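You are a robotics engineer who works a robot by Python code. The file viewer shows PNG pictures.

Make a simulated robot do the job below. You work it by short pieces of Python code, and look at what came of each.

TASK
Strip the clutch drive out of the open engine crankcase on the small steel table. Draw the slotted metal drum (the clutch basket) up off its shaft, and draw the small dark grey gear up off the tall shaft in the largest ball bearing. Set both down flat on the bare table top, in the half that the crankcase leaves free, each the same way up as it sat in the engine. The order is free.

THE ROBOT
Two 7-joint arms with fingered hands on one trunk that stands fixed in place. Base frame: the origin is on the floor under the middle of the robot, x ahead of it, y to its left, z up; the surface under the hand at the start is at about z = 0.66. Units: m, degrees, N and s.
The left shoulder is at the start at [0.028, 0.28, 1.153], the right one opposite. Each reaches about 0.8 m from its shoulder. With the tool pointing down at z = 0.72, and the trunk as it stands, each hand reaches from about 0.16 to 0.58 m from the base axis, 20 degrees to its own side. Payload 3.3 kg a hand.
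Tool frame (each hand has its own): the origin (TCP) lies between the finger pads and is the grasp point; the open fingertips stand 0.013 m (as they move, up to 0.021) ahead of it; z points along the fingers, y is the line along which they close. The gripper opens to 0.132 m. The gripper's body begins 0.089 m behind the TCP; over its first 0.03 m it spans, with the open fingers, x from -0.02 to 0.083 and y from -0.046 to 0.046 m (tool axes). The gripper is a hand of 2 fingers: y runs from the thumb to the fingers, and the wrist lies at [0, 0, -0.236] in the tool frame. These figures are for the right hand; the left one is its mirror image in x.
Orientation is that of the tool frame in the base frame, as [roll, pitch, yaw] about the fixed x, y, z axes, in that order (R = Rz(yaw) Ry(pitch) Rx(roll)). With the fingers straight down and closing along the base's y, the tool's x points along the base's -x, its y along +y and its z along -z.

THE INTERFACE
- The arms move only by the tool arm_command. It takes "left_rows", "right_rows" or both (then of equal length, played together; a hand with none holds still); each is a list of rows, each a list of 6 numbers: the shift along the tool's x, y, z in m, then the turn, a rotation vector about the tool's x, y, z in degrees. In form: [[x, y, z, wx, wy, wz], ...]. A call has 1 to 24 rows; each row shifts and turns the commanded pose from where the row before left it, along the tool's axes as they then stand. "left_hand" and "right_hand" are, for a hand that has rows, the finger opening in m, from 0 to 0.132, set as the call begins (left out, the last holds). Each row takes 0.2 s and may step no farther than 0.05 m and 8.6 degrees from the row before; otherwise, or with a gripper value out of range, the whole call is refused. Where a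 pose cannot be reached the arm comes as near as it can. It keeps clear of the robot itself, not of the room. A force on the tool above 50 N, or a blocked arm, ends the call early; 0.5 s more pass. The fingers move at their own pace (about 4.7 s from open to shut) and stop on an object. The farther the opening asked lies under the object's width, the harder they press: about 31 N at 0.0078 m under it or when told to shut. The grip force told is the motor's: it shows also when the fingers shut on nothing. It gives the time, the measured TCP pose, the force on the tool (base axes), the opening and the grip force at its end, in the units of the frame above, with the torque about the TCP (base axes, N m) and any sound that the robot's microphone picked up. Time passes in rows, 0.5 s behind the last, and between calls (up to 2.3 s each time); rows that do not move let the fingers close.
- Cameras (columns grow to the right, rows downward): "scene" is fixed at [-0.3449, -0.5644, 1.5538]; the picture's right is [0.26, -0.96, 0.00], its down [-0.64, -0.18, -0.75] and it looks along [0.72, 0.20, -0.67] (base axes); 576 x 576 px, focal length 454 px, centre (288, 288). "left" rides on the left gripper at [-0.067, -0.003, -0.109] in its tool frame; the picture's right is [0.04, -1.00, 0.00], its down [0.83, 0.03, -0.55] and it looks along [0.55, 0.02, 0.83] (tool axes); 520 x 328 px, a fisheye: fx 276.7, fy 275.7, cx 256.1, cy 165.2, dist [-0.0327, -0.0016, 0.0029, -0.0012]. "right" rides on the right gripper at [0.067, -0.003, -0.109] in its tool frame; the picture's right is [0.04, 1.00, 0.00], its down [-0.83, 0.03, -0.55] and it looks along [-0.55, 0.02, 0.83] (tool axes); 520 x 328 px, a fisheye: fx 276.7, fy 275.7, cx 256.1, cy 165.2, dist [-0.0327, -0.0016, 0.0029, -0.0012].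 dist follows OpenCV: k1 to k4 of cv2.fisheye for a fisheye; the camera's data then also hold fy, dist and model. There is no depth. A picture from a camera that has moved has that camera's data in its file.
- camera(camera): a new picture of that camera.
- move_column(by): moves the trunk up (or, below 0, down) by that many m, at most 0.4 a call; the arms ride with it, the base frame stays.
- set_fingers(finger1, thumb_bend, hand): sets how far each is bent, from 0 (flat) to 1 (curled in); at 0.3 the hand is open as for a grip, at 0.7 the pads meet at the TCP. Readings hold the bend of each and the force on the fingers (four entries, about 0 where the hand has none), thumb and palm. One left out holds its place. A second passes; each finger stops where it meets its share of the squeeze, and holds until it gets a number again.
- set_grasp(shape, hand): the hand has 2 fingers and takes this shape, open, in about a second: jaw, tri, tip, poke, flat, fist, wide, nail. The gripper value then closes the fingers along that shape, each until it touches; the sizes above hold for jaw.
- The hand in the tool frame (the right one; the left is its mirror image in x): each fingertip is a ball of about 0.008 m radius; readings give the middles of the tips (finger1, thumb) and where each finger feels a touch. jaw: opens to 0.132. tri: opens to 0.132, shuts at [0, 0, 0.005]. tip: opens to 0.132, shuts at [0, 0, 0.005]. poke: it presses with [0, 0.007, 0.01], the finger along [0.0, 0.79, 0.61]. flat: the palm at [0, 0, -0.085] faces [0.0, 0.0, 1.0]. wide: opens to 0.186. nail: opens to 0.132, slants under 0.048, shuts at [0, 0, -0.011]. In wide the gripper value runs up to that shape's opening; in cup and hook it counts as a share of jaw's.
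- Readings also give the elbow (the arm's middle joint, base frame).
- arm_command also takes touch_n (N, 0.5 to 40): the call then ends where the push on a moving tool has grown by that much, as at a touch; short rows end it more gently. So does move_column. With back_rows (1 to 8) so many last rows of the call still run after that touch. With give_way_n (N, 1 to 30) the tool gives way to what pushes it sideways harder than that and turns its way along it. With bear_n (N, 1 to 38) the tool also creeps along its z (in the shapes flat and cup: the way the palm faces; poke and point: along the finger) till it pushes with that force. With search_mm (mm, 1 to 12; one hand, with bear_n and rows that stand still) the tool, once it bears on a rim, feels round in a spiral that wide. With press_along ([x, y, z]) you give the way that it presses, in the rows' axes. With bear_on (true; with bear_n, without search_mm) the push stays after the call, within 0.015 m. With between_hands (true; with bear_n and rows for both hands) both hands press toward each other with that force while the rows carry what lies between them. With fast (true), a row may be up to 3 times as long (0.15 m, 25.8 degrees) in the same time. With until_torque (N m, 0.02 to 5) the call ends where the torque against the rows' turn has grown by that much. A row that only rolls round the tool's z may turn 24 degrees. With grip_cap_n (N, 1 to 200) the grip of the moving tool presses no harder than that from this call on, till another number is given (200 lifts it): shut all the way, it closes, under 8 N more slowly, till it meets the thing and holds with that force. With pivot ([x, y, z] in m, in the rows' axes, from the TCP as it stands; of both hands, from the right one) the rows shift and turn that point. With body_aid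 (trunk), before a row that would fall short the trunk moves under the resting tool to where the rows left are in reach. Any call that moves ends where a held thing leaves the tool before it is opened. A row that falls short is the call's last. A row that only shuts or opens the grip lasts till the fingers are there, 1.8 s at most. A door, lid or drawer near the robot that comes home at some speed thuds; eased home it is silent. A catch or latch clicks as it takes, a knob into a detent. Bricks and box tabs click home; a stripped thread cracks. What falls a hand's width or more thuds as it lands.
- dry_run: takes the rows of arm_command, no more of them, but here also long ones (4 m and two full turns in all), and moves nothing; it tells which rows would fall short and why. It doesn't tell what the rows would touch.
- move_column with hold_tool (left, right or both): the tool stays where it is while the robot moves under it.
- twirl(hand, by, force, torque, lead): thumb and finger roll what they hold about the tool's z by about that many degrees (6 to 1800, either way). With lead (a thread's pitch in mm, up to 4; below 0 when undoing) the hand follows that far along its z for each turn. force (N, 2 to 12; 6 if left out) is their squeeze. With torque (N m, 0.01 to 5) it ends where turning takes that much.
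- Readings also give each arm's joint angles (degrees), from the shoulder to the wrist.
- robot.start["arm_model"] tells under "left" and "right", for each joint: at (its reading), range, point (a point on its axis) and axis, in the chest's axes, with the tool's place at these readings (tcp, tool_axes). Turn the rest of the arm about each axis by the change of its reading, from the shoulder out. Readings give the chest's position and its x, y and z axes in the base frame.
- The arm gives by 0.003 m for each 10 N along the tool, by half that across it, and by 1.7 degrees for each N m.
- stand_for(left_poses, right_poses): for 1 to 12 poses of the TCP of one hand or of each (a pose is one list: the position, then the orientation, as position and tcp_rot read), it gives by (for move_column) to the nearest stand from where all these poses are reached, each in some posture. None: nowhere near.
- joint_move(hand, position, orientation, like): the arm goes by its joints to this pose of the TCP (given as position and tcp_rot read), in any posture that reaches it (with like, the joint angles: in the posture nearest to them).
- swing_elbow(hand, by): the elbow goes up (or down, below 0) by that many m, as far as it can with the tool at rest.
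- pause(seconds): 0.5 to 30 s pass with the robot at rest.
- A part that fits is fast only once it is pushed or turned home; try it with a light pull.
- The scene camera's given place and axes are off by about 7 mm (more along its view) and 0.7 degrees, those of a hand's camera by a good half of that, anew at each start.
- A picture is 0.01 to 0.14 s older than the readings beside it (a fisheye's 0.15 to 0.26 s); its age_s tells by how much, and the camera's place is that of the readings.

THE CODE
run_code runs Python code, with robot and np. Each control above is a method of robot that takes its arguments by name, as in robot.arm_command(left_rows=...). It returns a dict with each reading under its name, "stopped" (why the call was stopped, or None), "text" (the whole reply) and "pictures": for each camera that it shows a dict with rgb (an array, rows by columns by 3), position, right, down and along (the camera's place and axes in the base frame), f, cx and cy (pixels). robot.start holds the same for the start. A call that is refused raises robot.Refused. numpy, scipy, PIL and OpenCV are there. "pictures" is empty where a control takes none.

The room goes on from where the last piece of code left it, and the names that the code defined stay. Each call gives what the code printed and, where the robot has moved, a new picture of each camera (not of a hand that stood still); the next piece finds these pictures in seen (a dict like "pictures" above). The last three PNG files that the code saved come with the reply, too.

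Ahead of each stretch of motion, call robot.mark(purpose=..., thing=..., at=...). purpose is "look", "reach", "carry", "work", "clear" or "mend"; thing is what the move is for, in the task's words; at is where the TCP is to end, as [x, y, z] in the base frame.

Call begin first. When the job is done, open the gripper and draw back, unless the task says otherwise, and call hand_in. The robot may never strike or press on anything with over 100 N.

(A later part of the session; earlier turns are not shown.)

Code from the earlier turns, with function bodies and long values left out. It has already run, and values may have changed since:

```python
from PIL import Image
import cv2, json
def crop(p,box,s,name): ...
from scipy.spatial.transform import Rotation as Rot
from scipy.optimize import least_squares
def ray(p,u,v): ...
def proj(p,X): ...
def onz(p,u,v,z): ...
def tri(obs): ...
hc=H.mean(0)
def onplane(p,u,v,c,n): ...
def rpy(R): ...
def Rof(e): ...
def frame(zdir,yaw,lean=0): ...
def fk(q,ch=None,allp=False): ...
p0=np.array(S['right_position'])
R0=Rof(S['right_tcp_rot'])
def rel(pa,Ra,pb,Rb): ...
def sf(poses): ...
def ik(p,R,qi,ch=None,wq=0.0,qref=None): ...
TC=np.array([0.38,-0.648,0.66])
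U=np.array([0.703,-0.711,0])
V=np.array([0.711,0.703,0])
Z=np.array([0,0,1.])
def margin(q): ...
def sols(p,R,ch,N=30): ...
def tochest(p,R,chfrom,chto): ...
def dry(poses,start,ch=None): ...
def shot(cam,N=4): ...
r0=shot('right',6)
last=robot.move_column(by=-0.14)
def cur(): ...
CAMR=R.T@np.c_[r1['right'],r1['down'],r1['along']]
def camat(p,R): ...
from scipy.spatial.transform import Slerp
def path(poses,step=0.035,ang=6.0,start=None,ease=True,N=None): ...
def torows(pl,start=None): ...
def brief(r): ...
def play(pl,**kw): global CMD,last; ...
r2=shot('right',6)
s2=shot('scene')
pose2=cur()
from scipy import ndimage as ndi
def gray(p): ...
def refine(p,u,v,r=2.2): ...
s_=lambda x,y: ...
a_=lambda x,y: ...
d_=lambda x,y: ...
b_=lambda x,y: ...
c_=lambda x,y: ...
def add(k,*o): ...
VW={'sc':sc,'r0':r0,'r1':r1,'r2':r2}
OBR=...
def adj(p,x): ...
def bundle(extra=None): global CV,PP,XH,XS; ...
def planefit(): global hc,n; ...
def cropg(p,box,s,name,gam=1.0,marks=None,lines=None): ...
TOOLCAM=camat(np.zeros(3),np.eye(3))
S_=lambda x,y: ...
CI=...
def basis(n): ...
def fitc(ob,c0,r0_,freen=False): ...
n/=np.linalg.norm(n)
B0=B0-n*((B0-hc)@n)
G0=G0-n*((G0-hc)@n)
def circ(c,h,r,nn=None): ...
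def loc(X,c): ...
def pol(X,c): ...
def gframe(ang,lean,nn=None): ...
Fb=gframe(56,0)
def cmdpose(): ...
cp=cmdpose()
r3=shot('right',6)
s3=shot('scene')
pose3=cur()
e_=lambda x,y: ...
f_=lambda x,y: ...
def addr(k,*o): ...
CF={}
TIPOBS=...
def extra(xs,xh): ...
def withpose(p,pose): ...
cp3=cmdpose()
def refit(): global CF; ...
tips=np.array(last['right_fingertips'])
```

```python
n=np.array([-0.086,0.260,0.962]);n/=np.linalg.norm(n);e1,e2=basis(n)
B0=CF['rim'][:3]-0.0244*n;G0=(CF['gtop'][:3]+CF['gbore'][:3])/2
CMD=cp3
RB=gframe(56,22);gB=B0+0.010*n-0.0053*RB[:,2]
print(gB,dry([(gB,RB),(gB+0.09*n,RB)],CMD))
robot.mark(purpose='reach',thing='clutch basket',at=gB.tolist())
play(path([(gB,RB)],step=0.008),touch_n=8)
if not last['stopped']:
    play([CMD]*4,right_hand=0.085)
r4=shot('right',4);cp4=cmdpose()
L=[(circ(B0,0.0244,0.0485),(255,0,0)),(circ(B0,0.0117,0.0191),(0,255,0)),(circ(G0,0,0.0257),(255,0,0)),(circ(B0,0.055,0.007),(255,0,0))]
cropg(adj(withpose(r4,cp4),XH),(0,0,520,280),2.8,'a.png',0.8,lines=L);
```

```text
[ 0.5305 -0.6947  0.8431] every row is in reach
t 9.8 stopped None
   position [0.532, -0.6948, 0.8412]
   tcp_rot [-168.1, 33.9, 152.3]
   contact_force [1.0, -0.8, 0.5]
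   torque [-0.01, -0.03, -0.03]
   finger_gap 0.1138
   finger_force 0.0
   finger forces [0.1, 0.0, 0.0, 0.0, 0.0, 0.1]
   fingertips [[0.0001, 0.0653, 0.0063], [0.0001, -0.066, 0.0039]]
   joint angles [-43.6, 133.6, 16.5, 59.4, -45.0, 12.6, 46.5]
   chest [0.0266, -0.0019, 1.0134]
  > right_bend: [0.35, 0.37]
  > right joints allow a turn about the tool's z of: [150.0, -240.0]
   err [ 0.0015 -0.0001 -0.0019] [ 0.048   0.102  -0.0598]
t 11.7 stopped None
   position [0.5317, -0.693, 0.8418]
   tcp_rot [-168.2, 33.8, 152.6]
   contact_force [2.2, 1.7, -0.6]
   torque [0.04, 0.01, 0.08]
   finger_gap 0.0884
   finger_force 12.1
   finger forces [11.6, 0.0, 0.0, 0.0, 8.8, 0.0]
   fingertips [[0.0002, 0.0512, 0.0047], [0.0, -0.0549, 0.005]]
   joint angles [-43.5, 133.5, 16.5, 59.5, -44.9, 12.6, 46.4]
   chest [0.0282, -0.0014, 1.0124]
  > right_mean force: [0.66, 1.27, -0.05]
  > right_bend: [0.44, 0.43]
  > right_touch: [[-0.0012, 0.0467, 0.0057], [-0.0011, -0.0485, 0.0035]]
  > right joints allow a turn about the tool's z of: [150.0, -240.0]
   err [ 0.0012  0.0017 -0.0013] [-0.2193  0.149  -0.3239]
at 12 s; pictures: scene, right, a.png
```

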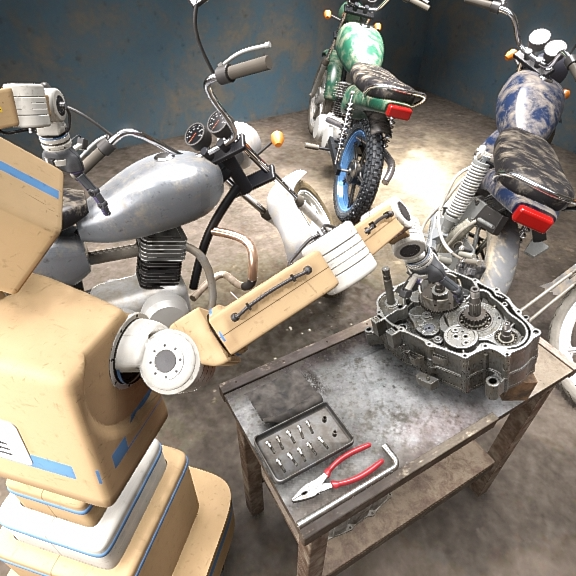

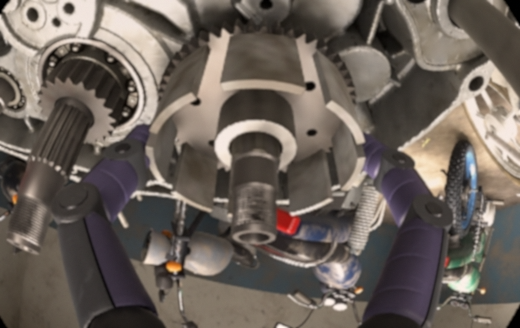

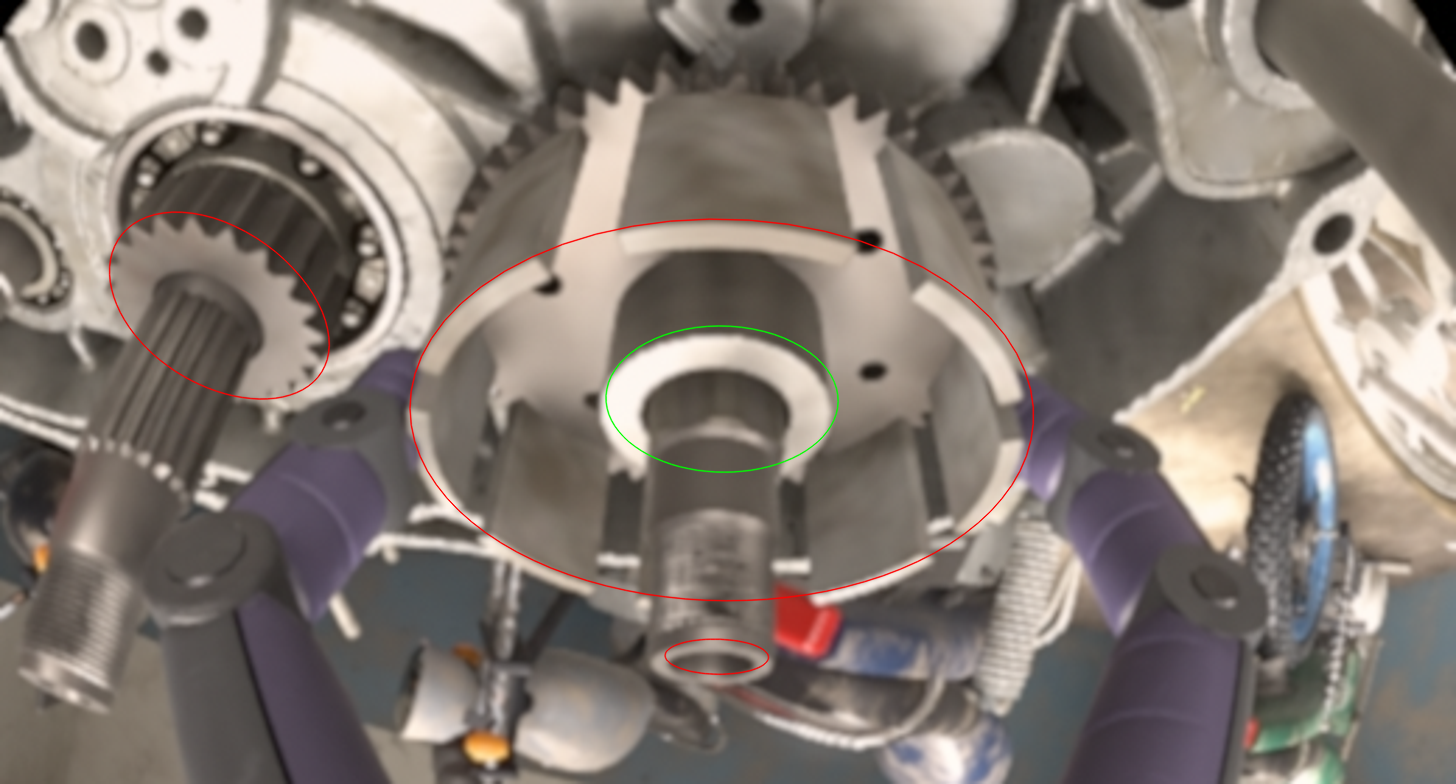

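```python
print(cp4[0],CMD[0]);CMD=cp4
robot.mark(purpose='work',thing='clutch basket',at=(gB+0.085*n).tolist())
play([CMD]*2+path([(gB+0.025*n,RB)],step=0.005),right_hand=0.072,touch_n=22)
r5=shot('right',4);cp5=cmdpose()
L=[(circ(B0,0.0244+0.025,0.0485),(255,0,0)),(circ(B0,0.0117+0.025,0.0191),(0,255,0)),(circ(G0,0,0.0257),(255,0,0)),(circ(B0,0.055,0.007),(255,0,0))]
cropg(adj(withpose(r5,cp5),XH),(0,0,520,280),2.8,'a.png',0.8,lines=L);
```

```text
[ 0.5311 -0.6942  0.843 ] [ 0.5305 -0.6947  0.8431]
t 14.0 stopped None
   position [0.5283, -0.6876, 0.8664]
   tcp_rot [-168.3, 33.7, 152.3]
   contact_force [1.2, 1.4, -7.5]
   torque [0.1, 0.01, -0.03]
   finger_gap 0.0841
   finger_force 30.9
   finger forces [30.3, 0.1, 0.1, 0.0, 27.9, 0.1]
   fingertips [[0.0004, 0.0511, 0.0045], [-0.0003, -0.0537, 0.0052]]
   joint angles [-39.5, 134.5, 15.9, 60.6, -48.0, 13.8, 45.8]
   chest [0.0279, -0.003, 1.0135]
  > right_bend: [0.44, 0.44]
  > right_touch: [[0.0004, 0.0474, 0.0048], [0.0001, -0.0487, 0.0044]]
  > right joints allow a turn about the tool's z of: [150.0, -240.0]
   err [-0.0001  0.0006 -0.0007] [-0.1519  0.2979 -0.1005]
at 14 s; pictures: scene, right, a.png
```

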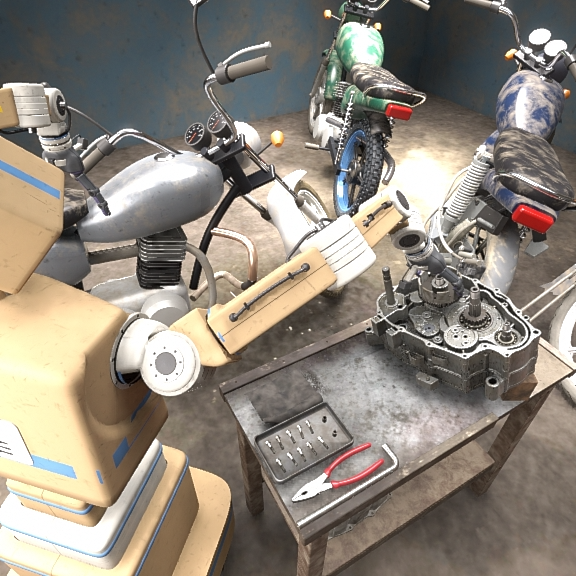

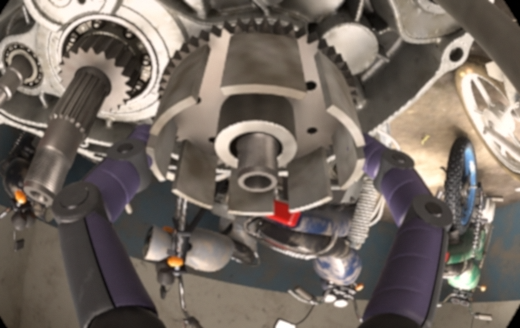

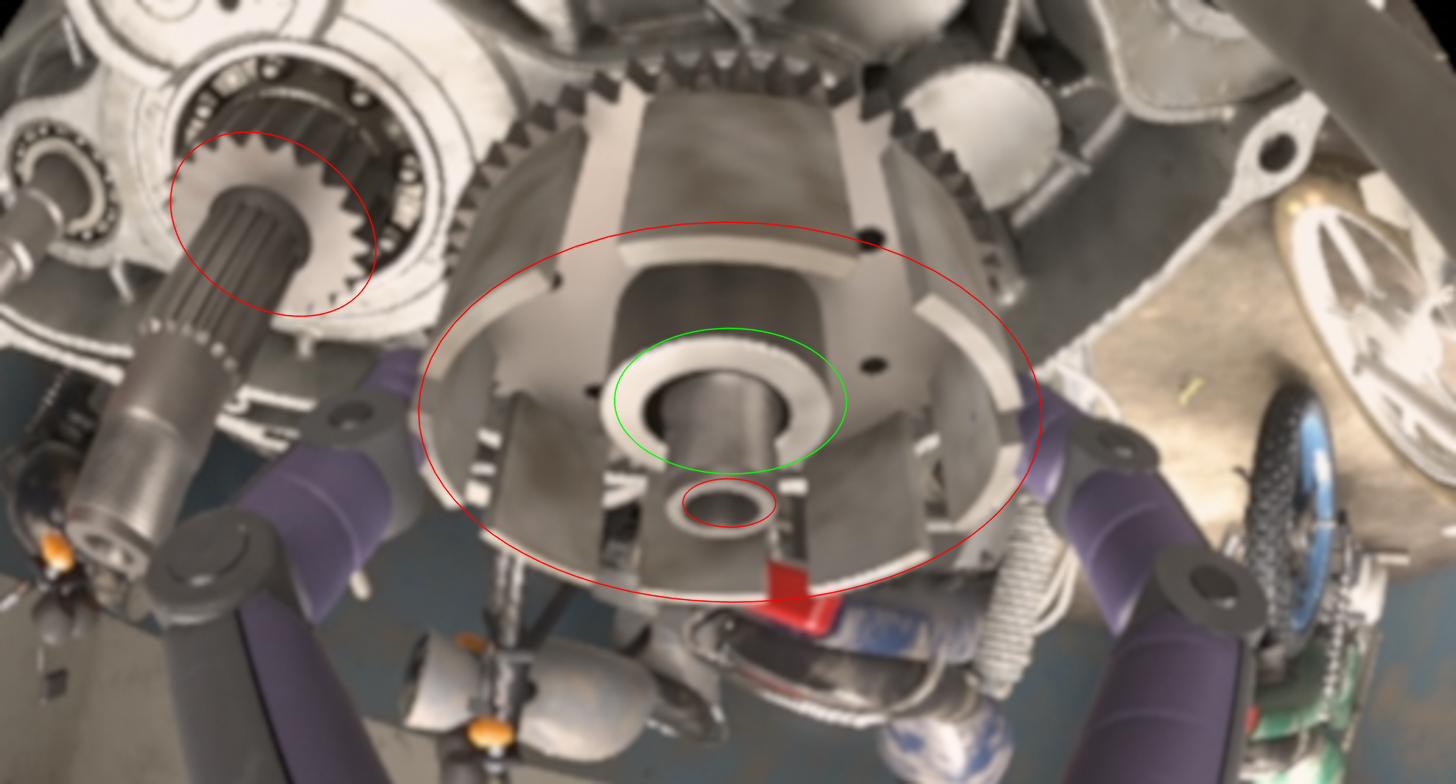

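```python
print(cp5[0],CMD[0]);CMD=cp5
robot.mark(purpose='work',thing='clutch basket',at=(gB+0.10*n).tolist())
play(path([(gB+0.10*n,RB)],step=0.005,ease=False),touch_n=15)
r6=shot('right',4);s6=shot('scene');cp6=cmdpose()
L=[(circ(B0,0.0244+0.1,0.0485),(255,0,0)),(circ(B0,0.0117+0.1,0.0191),(0,255,0)),(circ(G0,0,0.0257),(255,0,0)),(circ(B0,0.055,0.007),(255,0,0))]
cropg(adj(withpose(r6,cp6),XH),(120,0,400,240),4.5,'a.png',0.8,lines=L);cropg(adj(s6,XS),(370,200,520,340),7,'b.png',0.8);
```

```text
[ 0.528  -0.6887  0.867 ] [ 0.5284 -0.6882  0.8671]
t 17.6 stopped None
   position [0.5232, -0.6688, 0.9408]
   tcp_rot [-168.3, 33.8, 152.2]
   contact_force [0.0, 0.0, -6.9]
   torque [0.04, 0.04, -0.01]
   finger_gap 0.0842
   finger_force 30.9
   finger forces [29.7, 0.0, 0.1, 0.0, 28.6, 0.1]
   fingertips [[0.0004, 0.0511, 0.0045], [-0.0003, -0.0537, 0.0052]]
   joint angles [-31.4, 139.9, 14.4, 59.3, -55.6, 20.2, 43.6]
   chest [0.0276, -0.0028, 1.0135]
  > right_bend: [0.44, 0.44]
  > right_touch: [[-0.0004, 0.0476, 0.0048], [0.0002, -0.0488, 0.0058]]
  > right joints allow a turn about the tool's z of: [150.0, -230.0]
   err [ 0.0013 -0.0001  0.0015] [-0.0962  0.217   0.0012]
at 18 s; pictures: scene, right, a.png, b.png
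```

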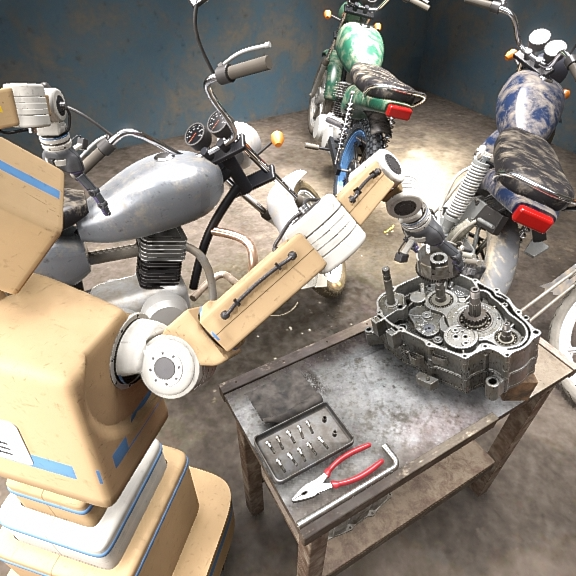

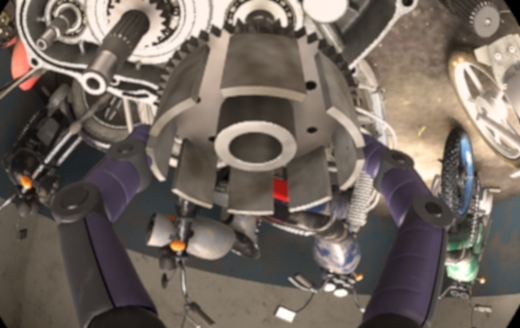

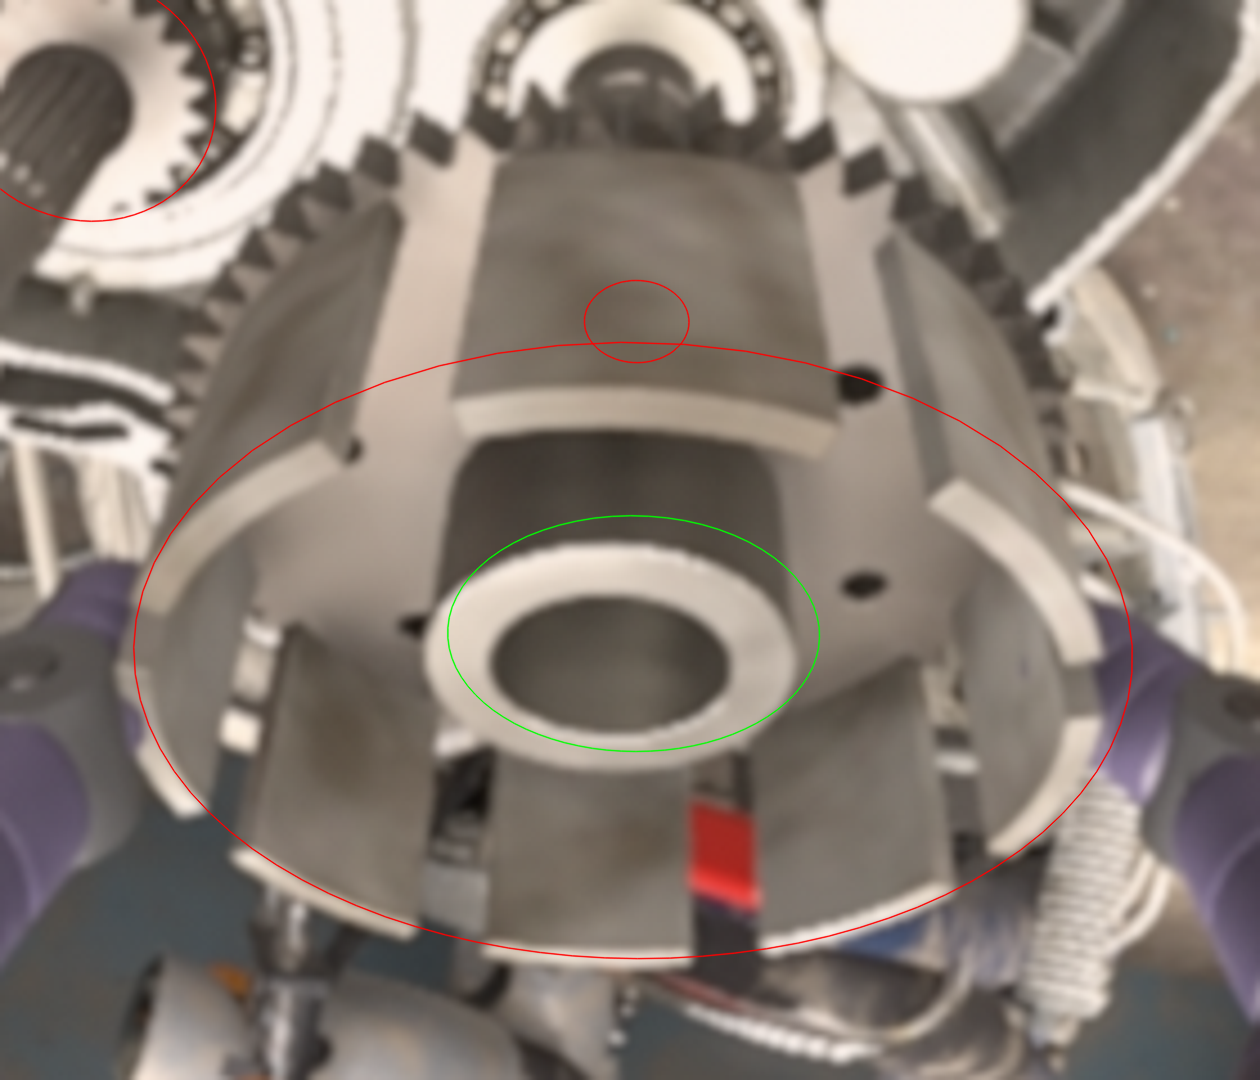

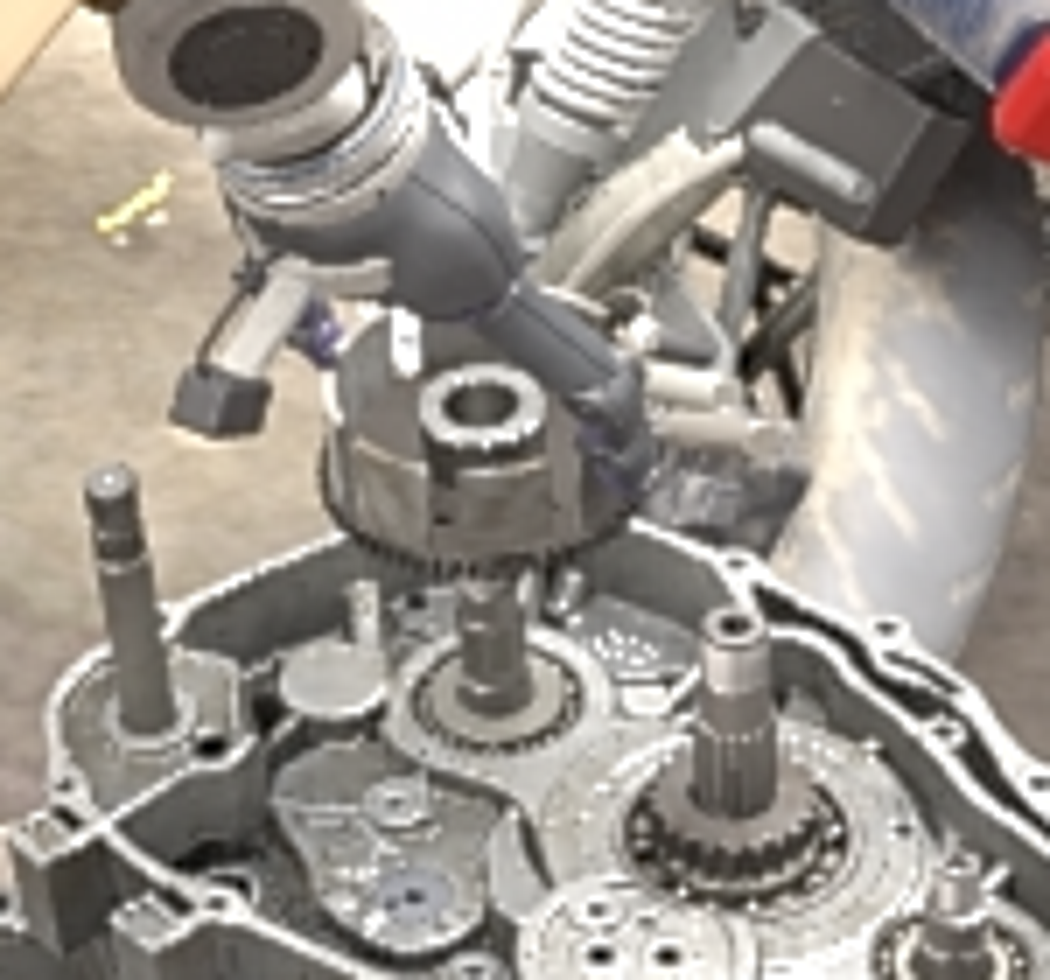

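```python
tc=adj(TOOLCAM,XH)
def fitbody(groups,c0,a0):
    def ax(x): return Rot.from_rotvec([x[3],x[4],0]).apply(a0)
    def f(x):
        a=ax(x);return [np.linalg.norm(onplane(tc,u,v,x[:3]+h*a,a)-x[:3]-h*a)-r for h,r,pts in groups for u,v in pts]
    s=least_squares(f,np.r_[c0,0,0],x_scale=[.001]*3+[.02]*2);return s.x[:3],ax(s.x),np.degrees(s.x[3:]),np.std(s.fun)
a0=RB.T@n
g6=[(0.0244,0.0472,[(120+x/4.5,y/4.5) for x,y in [(155,605),(225,520),(335,452),(460,420),(620,408),(830,440),(945,493),(1030,570),(1083,658),(1083,720),(1060,785),(1000,850),(945,888),(860,925),(760,950),(690,960),(590,960),(490,950),(415,932),(320,900),(235,855),(185,810)]]),(0.0117,0.0191,[(120+x/4.5,y/4.5) for x,y in [(425,660),(480,575),(610,542),(740,575),(797,660),(610,772)]])]
g4=[(0.0244,0.0472,[(x/2.8,y/2.8) for x,y in [(426,370),(470,312),(540,268),(622,244),(720,236),(852,256),(922,291),(978,340),(1013,402),(1014,443),(1000,488),(965,532),(930,558),(875,586),(815,602),(590,591),(530,568),(478,538),(448,508)]]),(0.0117,0.0191,[(x/2.8,y/2.8) for x,y in [(600,408),(635,356),(716,335),(797,356),(833,408)]])]
print('on shaft',fitbody(g4,RB.T@(B0-gB),a0),'expected',RB.T@(B0-cp4[0]))
cB,aB,ang,e=fitbody(g6,RB.T@(B0-gB),a0);print('now',cB,aB,ang,e)
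# table height by texture matching
def ortho(p,z,ur=(-0.42,0.42),vr=(-0.24,0.24),res=0.001):
    uu,vv=np.meshgrid(np.arange(*ur,res),np.arange(vr[1],vr[0],-res))
    X=np.array([TC[0],TC[1],z])+uu[...,None]*U+vv[...,None]*V
    q=proj(p,X.reshape(-1,3)).reshape(uu.shape+(2,)).astype(np.float32)-0.5
    return cv2.remap(np.asarray(p['rgb'],np.float32),q[...,0],q[...,1],cv2.INTER_CUBIC)
def hp(a): g=a.mean(2);g=ndi.gaussian_filter(g,2)-ndi.gaussian_filter(g,9);return (g-g.mean())/g.std()
for z in np.arange(0.654,0.684,0.003):
    A=[hp(ortho(CV[k],z,(-0.16,-0.03),(-0.08,0.1))) for k in ('sc','r0','r1')]
    print(round(z,3),(A[0]*A[1]).mean().round(3),(A[0]*A[2]).mean().round(3),(A[1]*A[2]).mean().round(3))
im=np.clip(ortho(CV['sc'],0.667,res=0.0007),0,255).astype(np.uint8).copy()
for g in np.arange(-0.4,0.41,0.1): cv2.line(im,(int((g+.42)/.0007),0),(int((g+.42)/.0007),700),(0,255,0),1)
for g in np.arange(-0.2,0.21,0.1): cv2.line(im,(0,int((.24-g)/.0007)),(1200,int((.24-g)/.0007)),(0,255,0),1)
Image.fromarray(im).save('a.png')
```

```text
on shaft (array([ 0.0014, -0.0017,  0.0145]), array([-0.3454, -0.0006, -0.9384]), array([-0.0361, -1.7914]), np.float64(0.00024996396399533274)) expected [ 0.0039 -0.0008  0.0145]
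now [ 0.0015 -0.0017  0.0158] [-0.393   0.0015 -0.9196] [0.0937 1.1387] 0.000389184638324621
0.654 0.58 0.63 0.973
0.657 0.772 0.83 0.979
0.66 0.855 0.902 0.98
0.663 0.793 0.807 0.977
0.666 0.61 0.594 0.968
0.669 0.385 0.357 0.954
0.672 0.194 0.17 0.933
0.675 0.072 0.054 0.907
0.678 0.014 -0.004 0.876
0.681 -0.003 -0.025 0.841
0.684 0.001 -0.031 0.799
at 18 s; pictures: a.png
```

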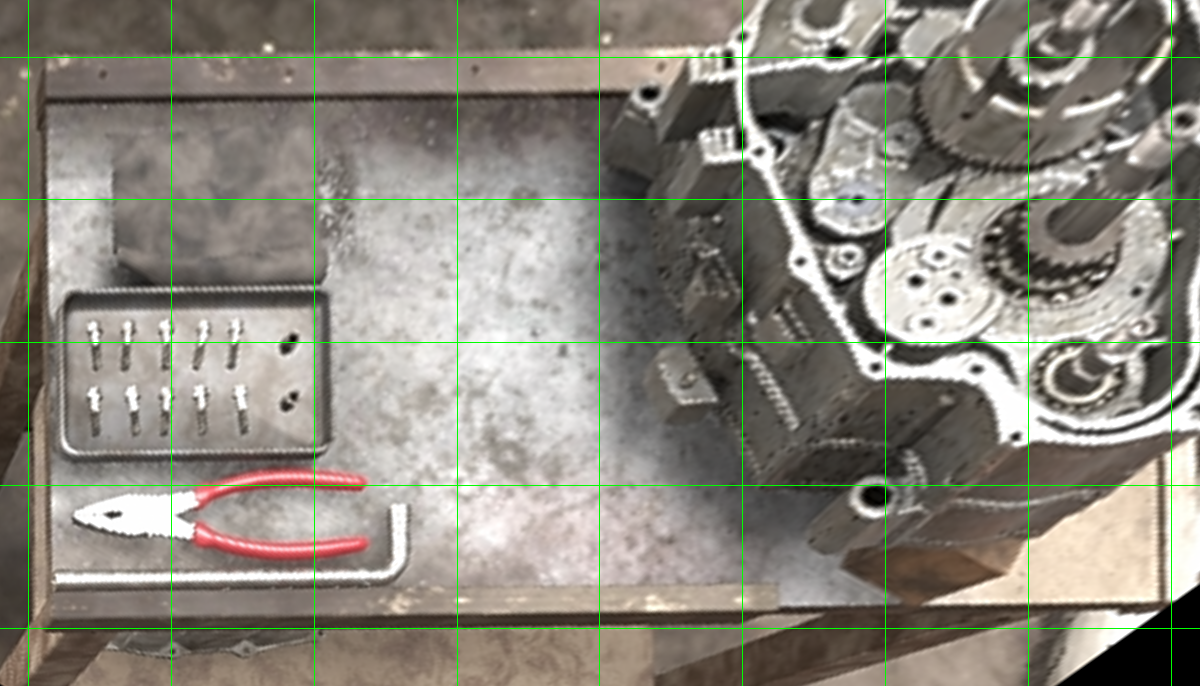

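```python
CMD=cp6
PB=TC-0.095*U+0.07*V;PG=TC-0.085*U-0.052*V
RP=gframe(52,23.3,Z)
def sl(Ra,Rb,t): return Slerp([0,1],Rot.from_matrix(np.array([Ra,Rb])))(t).as_matrix()
def uvz(u,v,z): return np.r_[(TC+u*U+v*V)[:2],z]
print('now uv',(CMD[0]-TC)@U,(CMD[0]-TC)@V,'kick',(PP['kick']-TC)@U,(PP['kick']-TC)@V,PP['kick'][2])
off=RP@(cB-0.014*aB);tB=PB-off;print(tB)
pl=path([(uvz(0.04,0.07,0.948),sl(RB,RP,.5)),(uvz(-0.06,0.066,0.89),RP),(tB+0.10*Z,RP),(tB+0.014*Z,RP)],step=0.028,ang=4)
d=robot.dry_run(right_rows=torows(pl))['text'];print(len(pl),d)
if d.startswith('every'):
    robot.mark(purpose='carry',thing='clutch basket',at=tB.tolist())
    play(pl)
    if not last['stopped']:
        play(path([(tB-0.005*Z,RP)],step=0.002,ease=False),touch_n=5)
r7=shot('right');s7=shot('scene')
cropg(r7,(120,0,400,240),4.5,'a.png',0.8);cropg(s7,(260,280,440,450),6,'b.png',0.8);
```

```text
now uv 0.11477282763044386 0.0859872843831443 kick 0.027371215090344528 0.1480370623145618 0.8974357677104456
[ 0.3601 -0.5268  0.6891]
18 every row is in reach
right fingertips at the last pose, as now bent (base frame): [[0.393, -0.488, 0.698], [0.328, -0.57, 0.698]]
t 21.7 stopped None
   position [0.3602, -0.5258, 0.7015]
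   tcp_rot [-179.8, 23.4, 142.2]
   contact_force [-0.6, -0.2, -7.1]
   torque [0.03, 0.01, -0.01]
   finger_gap 0.0837
   finger_force 30.8
   finger forces [29.8, 0.0, 0.1, 0.0, 30.1, 0.0]
   fingertips [[0.0004, 0.0511, 0.0045], [0.0002, -0.0545, 0.0048]]
   joint angles [-24.1, 112.8, 5.9, 121.8, -52.6, -19.6, 77.3]
   chest [0.0274, -0.0027, 1.0133]
  > right_bend: [0.44, 0.44]
  > right_touch: [[0.0002, 0.0456, 0.0048], [-0.0005, -0.0502, 0.0043]]
  > right joints allow a turn about the tool's z of: [90.0, -260.0]
   err [ 0.0001  0.001  -0.0016] [ 0.1207 -0.1003 -0.1834]
t 23.9 stopped stopped in row 8 (right hand): the force on the tool changed by as much as was asked; the commanded pose now lies on the row's line, as far along as the tool got
   position [0.3601, -0.5279, 0.6922]
   tcp_rot [-179.6, 23.3, 142.4]
   contact_force [0.1, -0.3, -6.0]
   torque [-0.01, 0.08, 0.05]
   finger_gap 0.0838
   finger_force 30.6
   finger forces [29.3, 0.0, 0.0, 0.0, 29.6, 0.1]
   fingertips [[0.0007, 0.0501, 0.0049], [0.0002, -0.0545, 0.0048]]
   joint angles [-26.6, 112.3, 6.2, 121.0, -51.0, -20.8, 76.3]
   chest [0.0273, -0.0025, 1.0133]
  > right_bend: [0.44, 0.44]
  > right_touch: [[0.0002, 0.046, 0.0059], [0.0003, -0.05, 0.0036]]
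  > right joints allow a turn about the tool's z of: [100.0, -260.0]
  > stopped in row 8 (right hand): the force on the tool changed by as much as was asked; the commanded pose now lies on the row's line, as far along as the tool got
   err [-0.     -0.0011  0.0081] [ 0.2418 -0.0013 -0.3674]
at 24 s; pictures: scene, right, a.png, b.png
```

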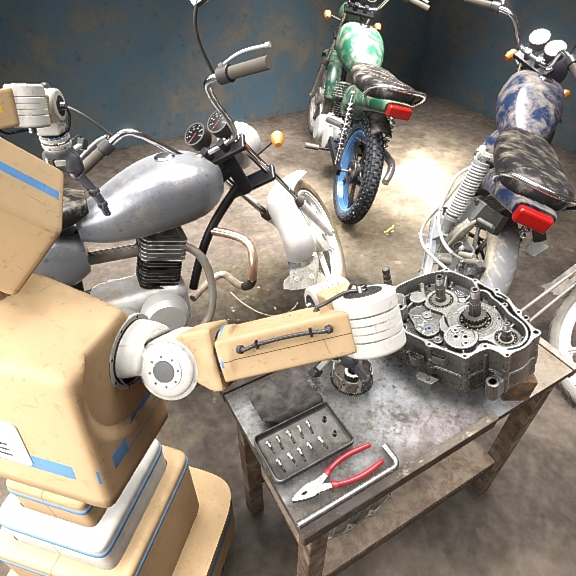

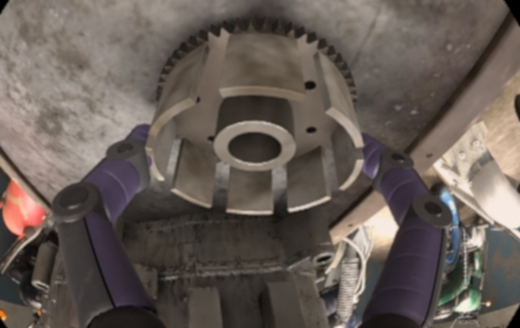

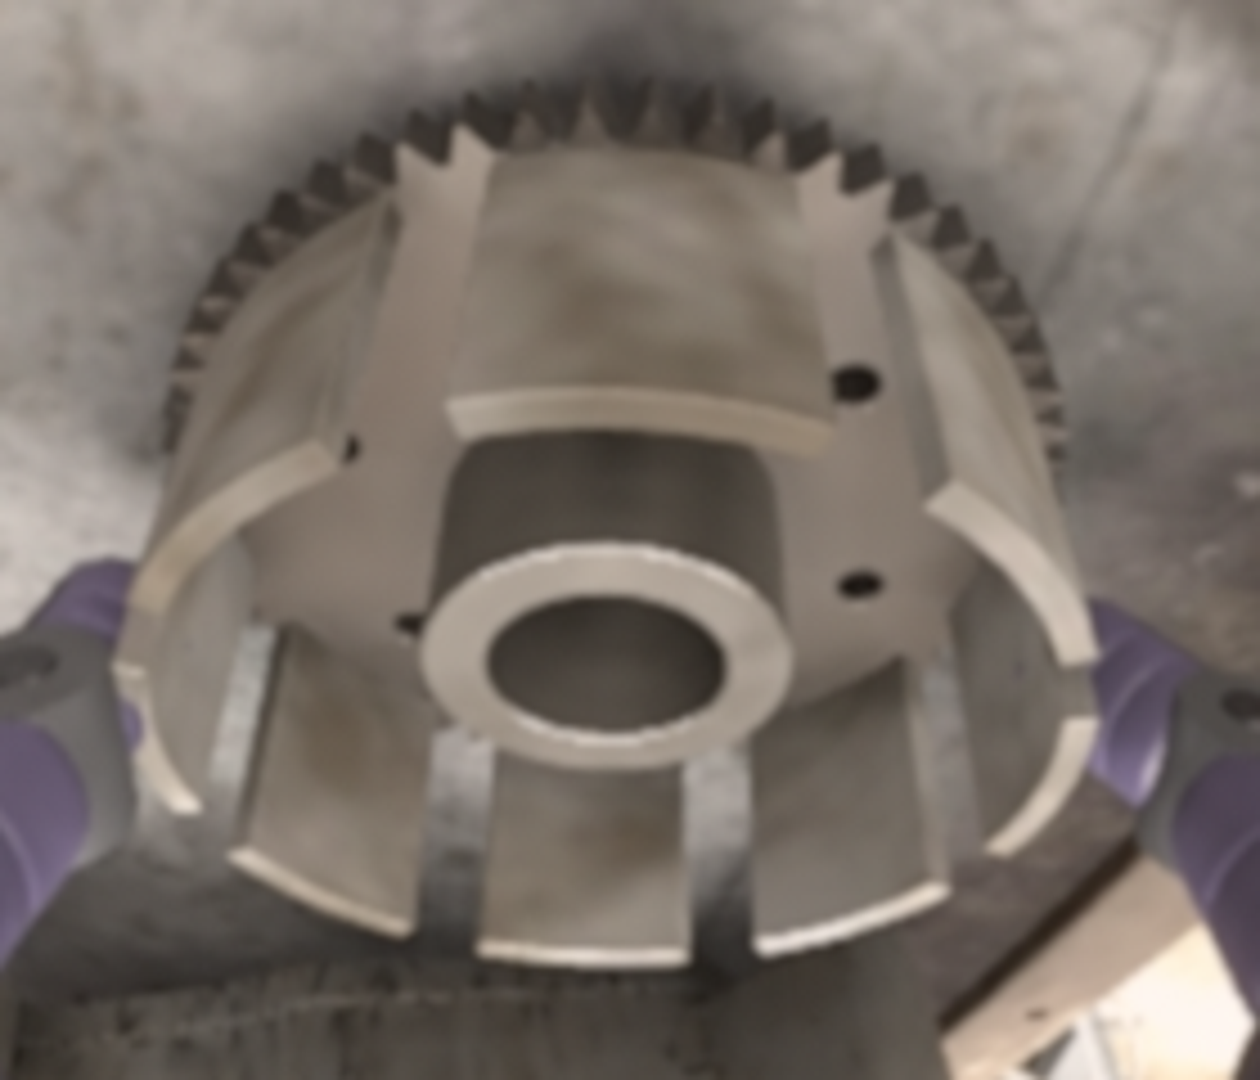

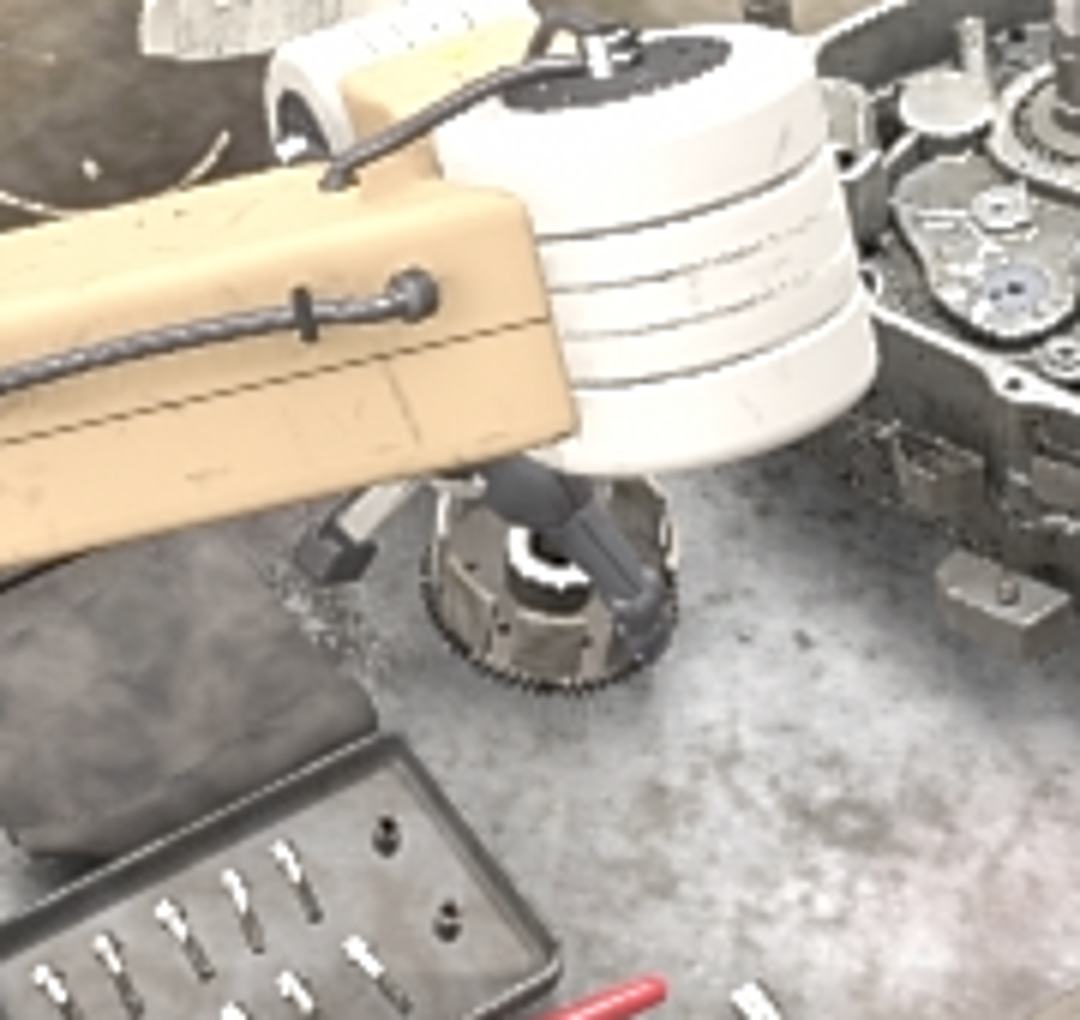

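```python
CMD=cmdpose();print(CMD[0])
t=(CMD[0]-0.002*Z,CMD[1])
play([t])
if last['right_contact_force'][2]>-3.5:
    robot.mark(purpose='clear',thing='clutch basket',at=(t[0]+0.06*Z).tolist())
    play([CMD],right_hand=0.116)
r8=shot('right');cropg(r8,(80,0,440,240),3.5,'a.png',0.8);
```

```text
[ 0.3599 -0.5269  0.6924]
t 24.4 stopped None
   position [0.36, -0.5274, 0.6917]
   tcp_rot [-179.7, 23.6, 142.3]
   contact_force [-0.9, -0.7, 1.4]
   torque [-0.04, 0.08, -0.02]
   finger_gap 0.0835
   finger_force 31.1
   finger forces [29.7, 0.0, 0.0, 0.0, 30.8, 0.0]
   fingertips [[0.0007, 0.0501, 0.0049], [0.0002, -0.0545, 0.0048]]
   joint angles [-27.0, 112.4, 6.4, 121.0, -50.9, -21.1, 76.4]
   chest [0.027, -0.0022, 1.0135]
  > right_bend: [0.44, 0.44]
  > right_touch: [[0.0002, 0.0463, 0.005], [-0.0006, -0.0501, 0.0037]]
  > right joints allow a turn about the tool's z of: [100.0, -260.0]
   err [ 0.0001 -0.0005  0.0013] [ 0.1856 -0.3193 -0.2799]
t 26.5 stopped None
   position [0.359, -0.5272, 0.6924]
   tcp_rot [-179.7, 23.4, 142.3]
   contact_force [-0.1, 0.7, 0.0]
   torque [-0.03, -0.04, 0.03]
   finger_gap 0.1173
   finger_force 0.0
   finger forces [0.0, 0.1, 0.1, 0.0, 0.0, 0.0]
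   fingertips [[0.0, 0.0675, 0.0053], [0.0, -0.0667, 0.005]]
   joint angles [-26.3, 112.0, 6.0, 121.1, -51.0, -21.1, 76.1]
   chest [0.0277, -0.0023, 1.0129]
  > right_mean force: [0.22, 0.15, -1.26]
  > right_bend: [0.35, 0.35]
  > right joints allow a turn about the tool's z of: [100.0, -260.0]
   err [-0.0009 -0.0003  0.002 ] [ 0.1861 -0.1193 -0.2806]
at 26 s; pictures: scene, right, a.png
```

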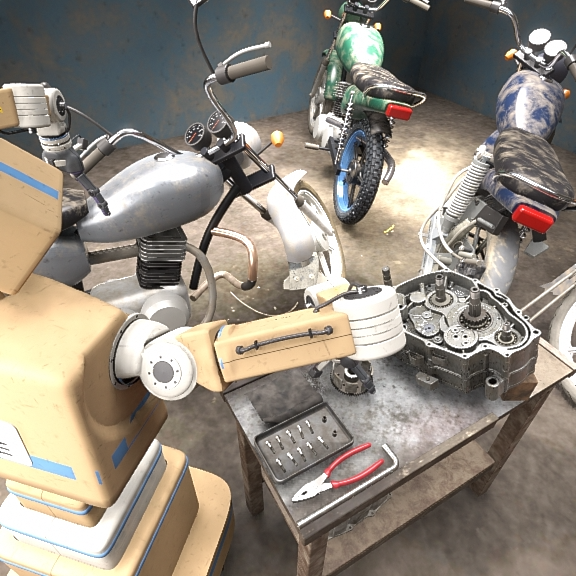

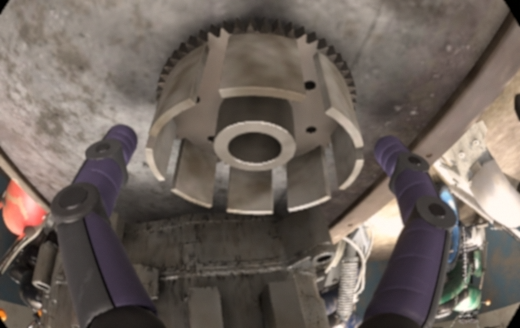

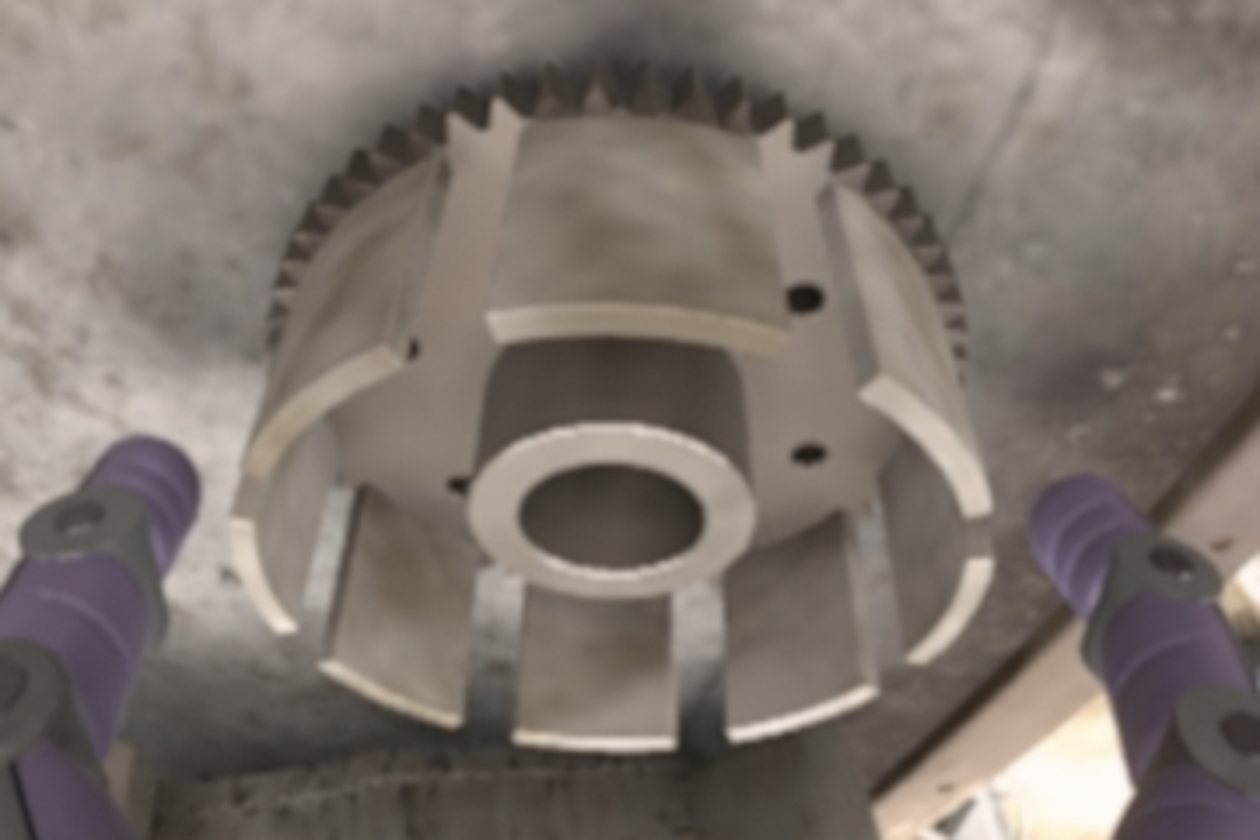

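```python
VW['r4']=withpose(r4,cp4)
g_=lambda x,y:('r4',x/2.8,y/2.8)
addr('w2',g_(91,41));addr('w4',g_(193,23));addr('w5',g_(157,62));addr('h12',g_(1333,233));addr('p1',g_(745,11));addr('bshaft',g_(713,661));addr('crank',g_(67,681))
OBR['p1']=[o for o in OBR['p1'] if o[0]!='sc']
CI['gtop']+=[g_(*q) for q in [(133,222),(160,216),(196,217),(233,230),(268,251),(297,280),(318,310),(328,340)]]
refit()
br=[e_(*q) for q in [(352,280),(375,195),(440,138),(530,120),(630,145),(720,210),(775,300),(785,385),(755,462),(690,503)]]+[b_(*q) for q in [(560,380),(575,300),(640,240),(720,220),(820,248),(895,320),(915,410),(880,485)]]+[S_(*q) for q in [(648,700),(700,785),(845,830),(980,790),(1035,705)]]+[g_(*q) for q in [(122,190),(150,143),(220,122),(300,148),(360,205),(387,280),(365,335)]]
x,e=fitc(br,G0-0.017*n,0.034);print('bearing',x,e,loc(x[:3],CF['gtop'][:3]))
Gt=CF['gtop'][:3]
L=[(circ(Gt,0,0.0257),(255,0,0)),(circ(Gt,-0.012,0.0257),(0,255,0)),(circ(Gt,-0.016,0.0257),(0,128,255))]
cropg(CV['r4'],(20,20,170,160),7,'a.png',0.6,lines=L);cropg(CV['r3'],(50,10,190,130),7,'b.png',0.6,lines=L);
```

```text
scene [-0.0004 -0.0022  0.0031] [ 0.4239 -0.028  -0.357 ] hand [-0.0016  0.0034  0.0041] [-0.0628 -0.0234 -0.3154] rms 0.5161230548500529
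r0 [-0.0001 -0.0005  0.0001] [0.1926 0.0068 0.0813]
r1 [-0.      0.0002 -0.0003] [-0.0863 -0.0581  0.0102]
r2 [ 0.0001  0.0005 -0.0002] [0.023  0.0144 0.0546]
r3 [-0.0002  0.0001  0.0003] [ 0.0082 -0.0151 -0.042 ]
r4 [ 0.0002 -0.0005 -0.    ] [-0.0622  0.0511 -0.0465]
n [-0.0869  0.2622  0.9611] 16.036910698498495
[ 0.8147  0.174   0.1408 -0.5952 -0.6638  2.1955 -0.2863 -0.4093]
rim [ 0.5312 -0.6933  0.8532  0.047 ] e 0.00074 h 0.0241 axis [-0.0656  0.253   0.9652] 0.030026957509989096 [ 0.5292 -0.6857  0.8822]
hub [ 0.5324 -0.6971  0.8412  0.0191] e 0.00043 h 0.0115 axis [-0.0745  0.2662  0.961 ] 0.04262017164374105 [ 0.5292 -0.6857  0.8822]
gtop [ 0.4695 -0.7722  0.8446  0.0256] e 0.00032 h 0.0005 axis [-0.079   0.2365  0.9684] 0.07314411456531514 [ 0.4637 -0.7549  0.9155]
gbore [ 0.4694 -0.7728  0.845   0.0128] e 0.00023 h 0.0007 axis [-0.0774  0.2449  0.9665] 0.07296059035635573 [ 0.4637 -0.7549  0.9155]
bearing [ 0.4709 -0.7773  0.8283  0.0333] 0.00035048862535608856 [-0.0001 -0.0006 -0.0172]
at 26 s; pictures: a.png, b.png
```

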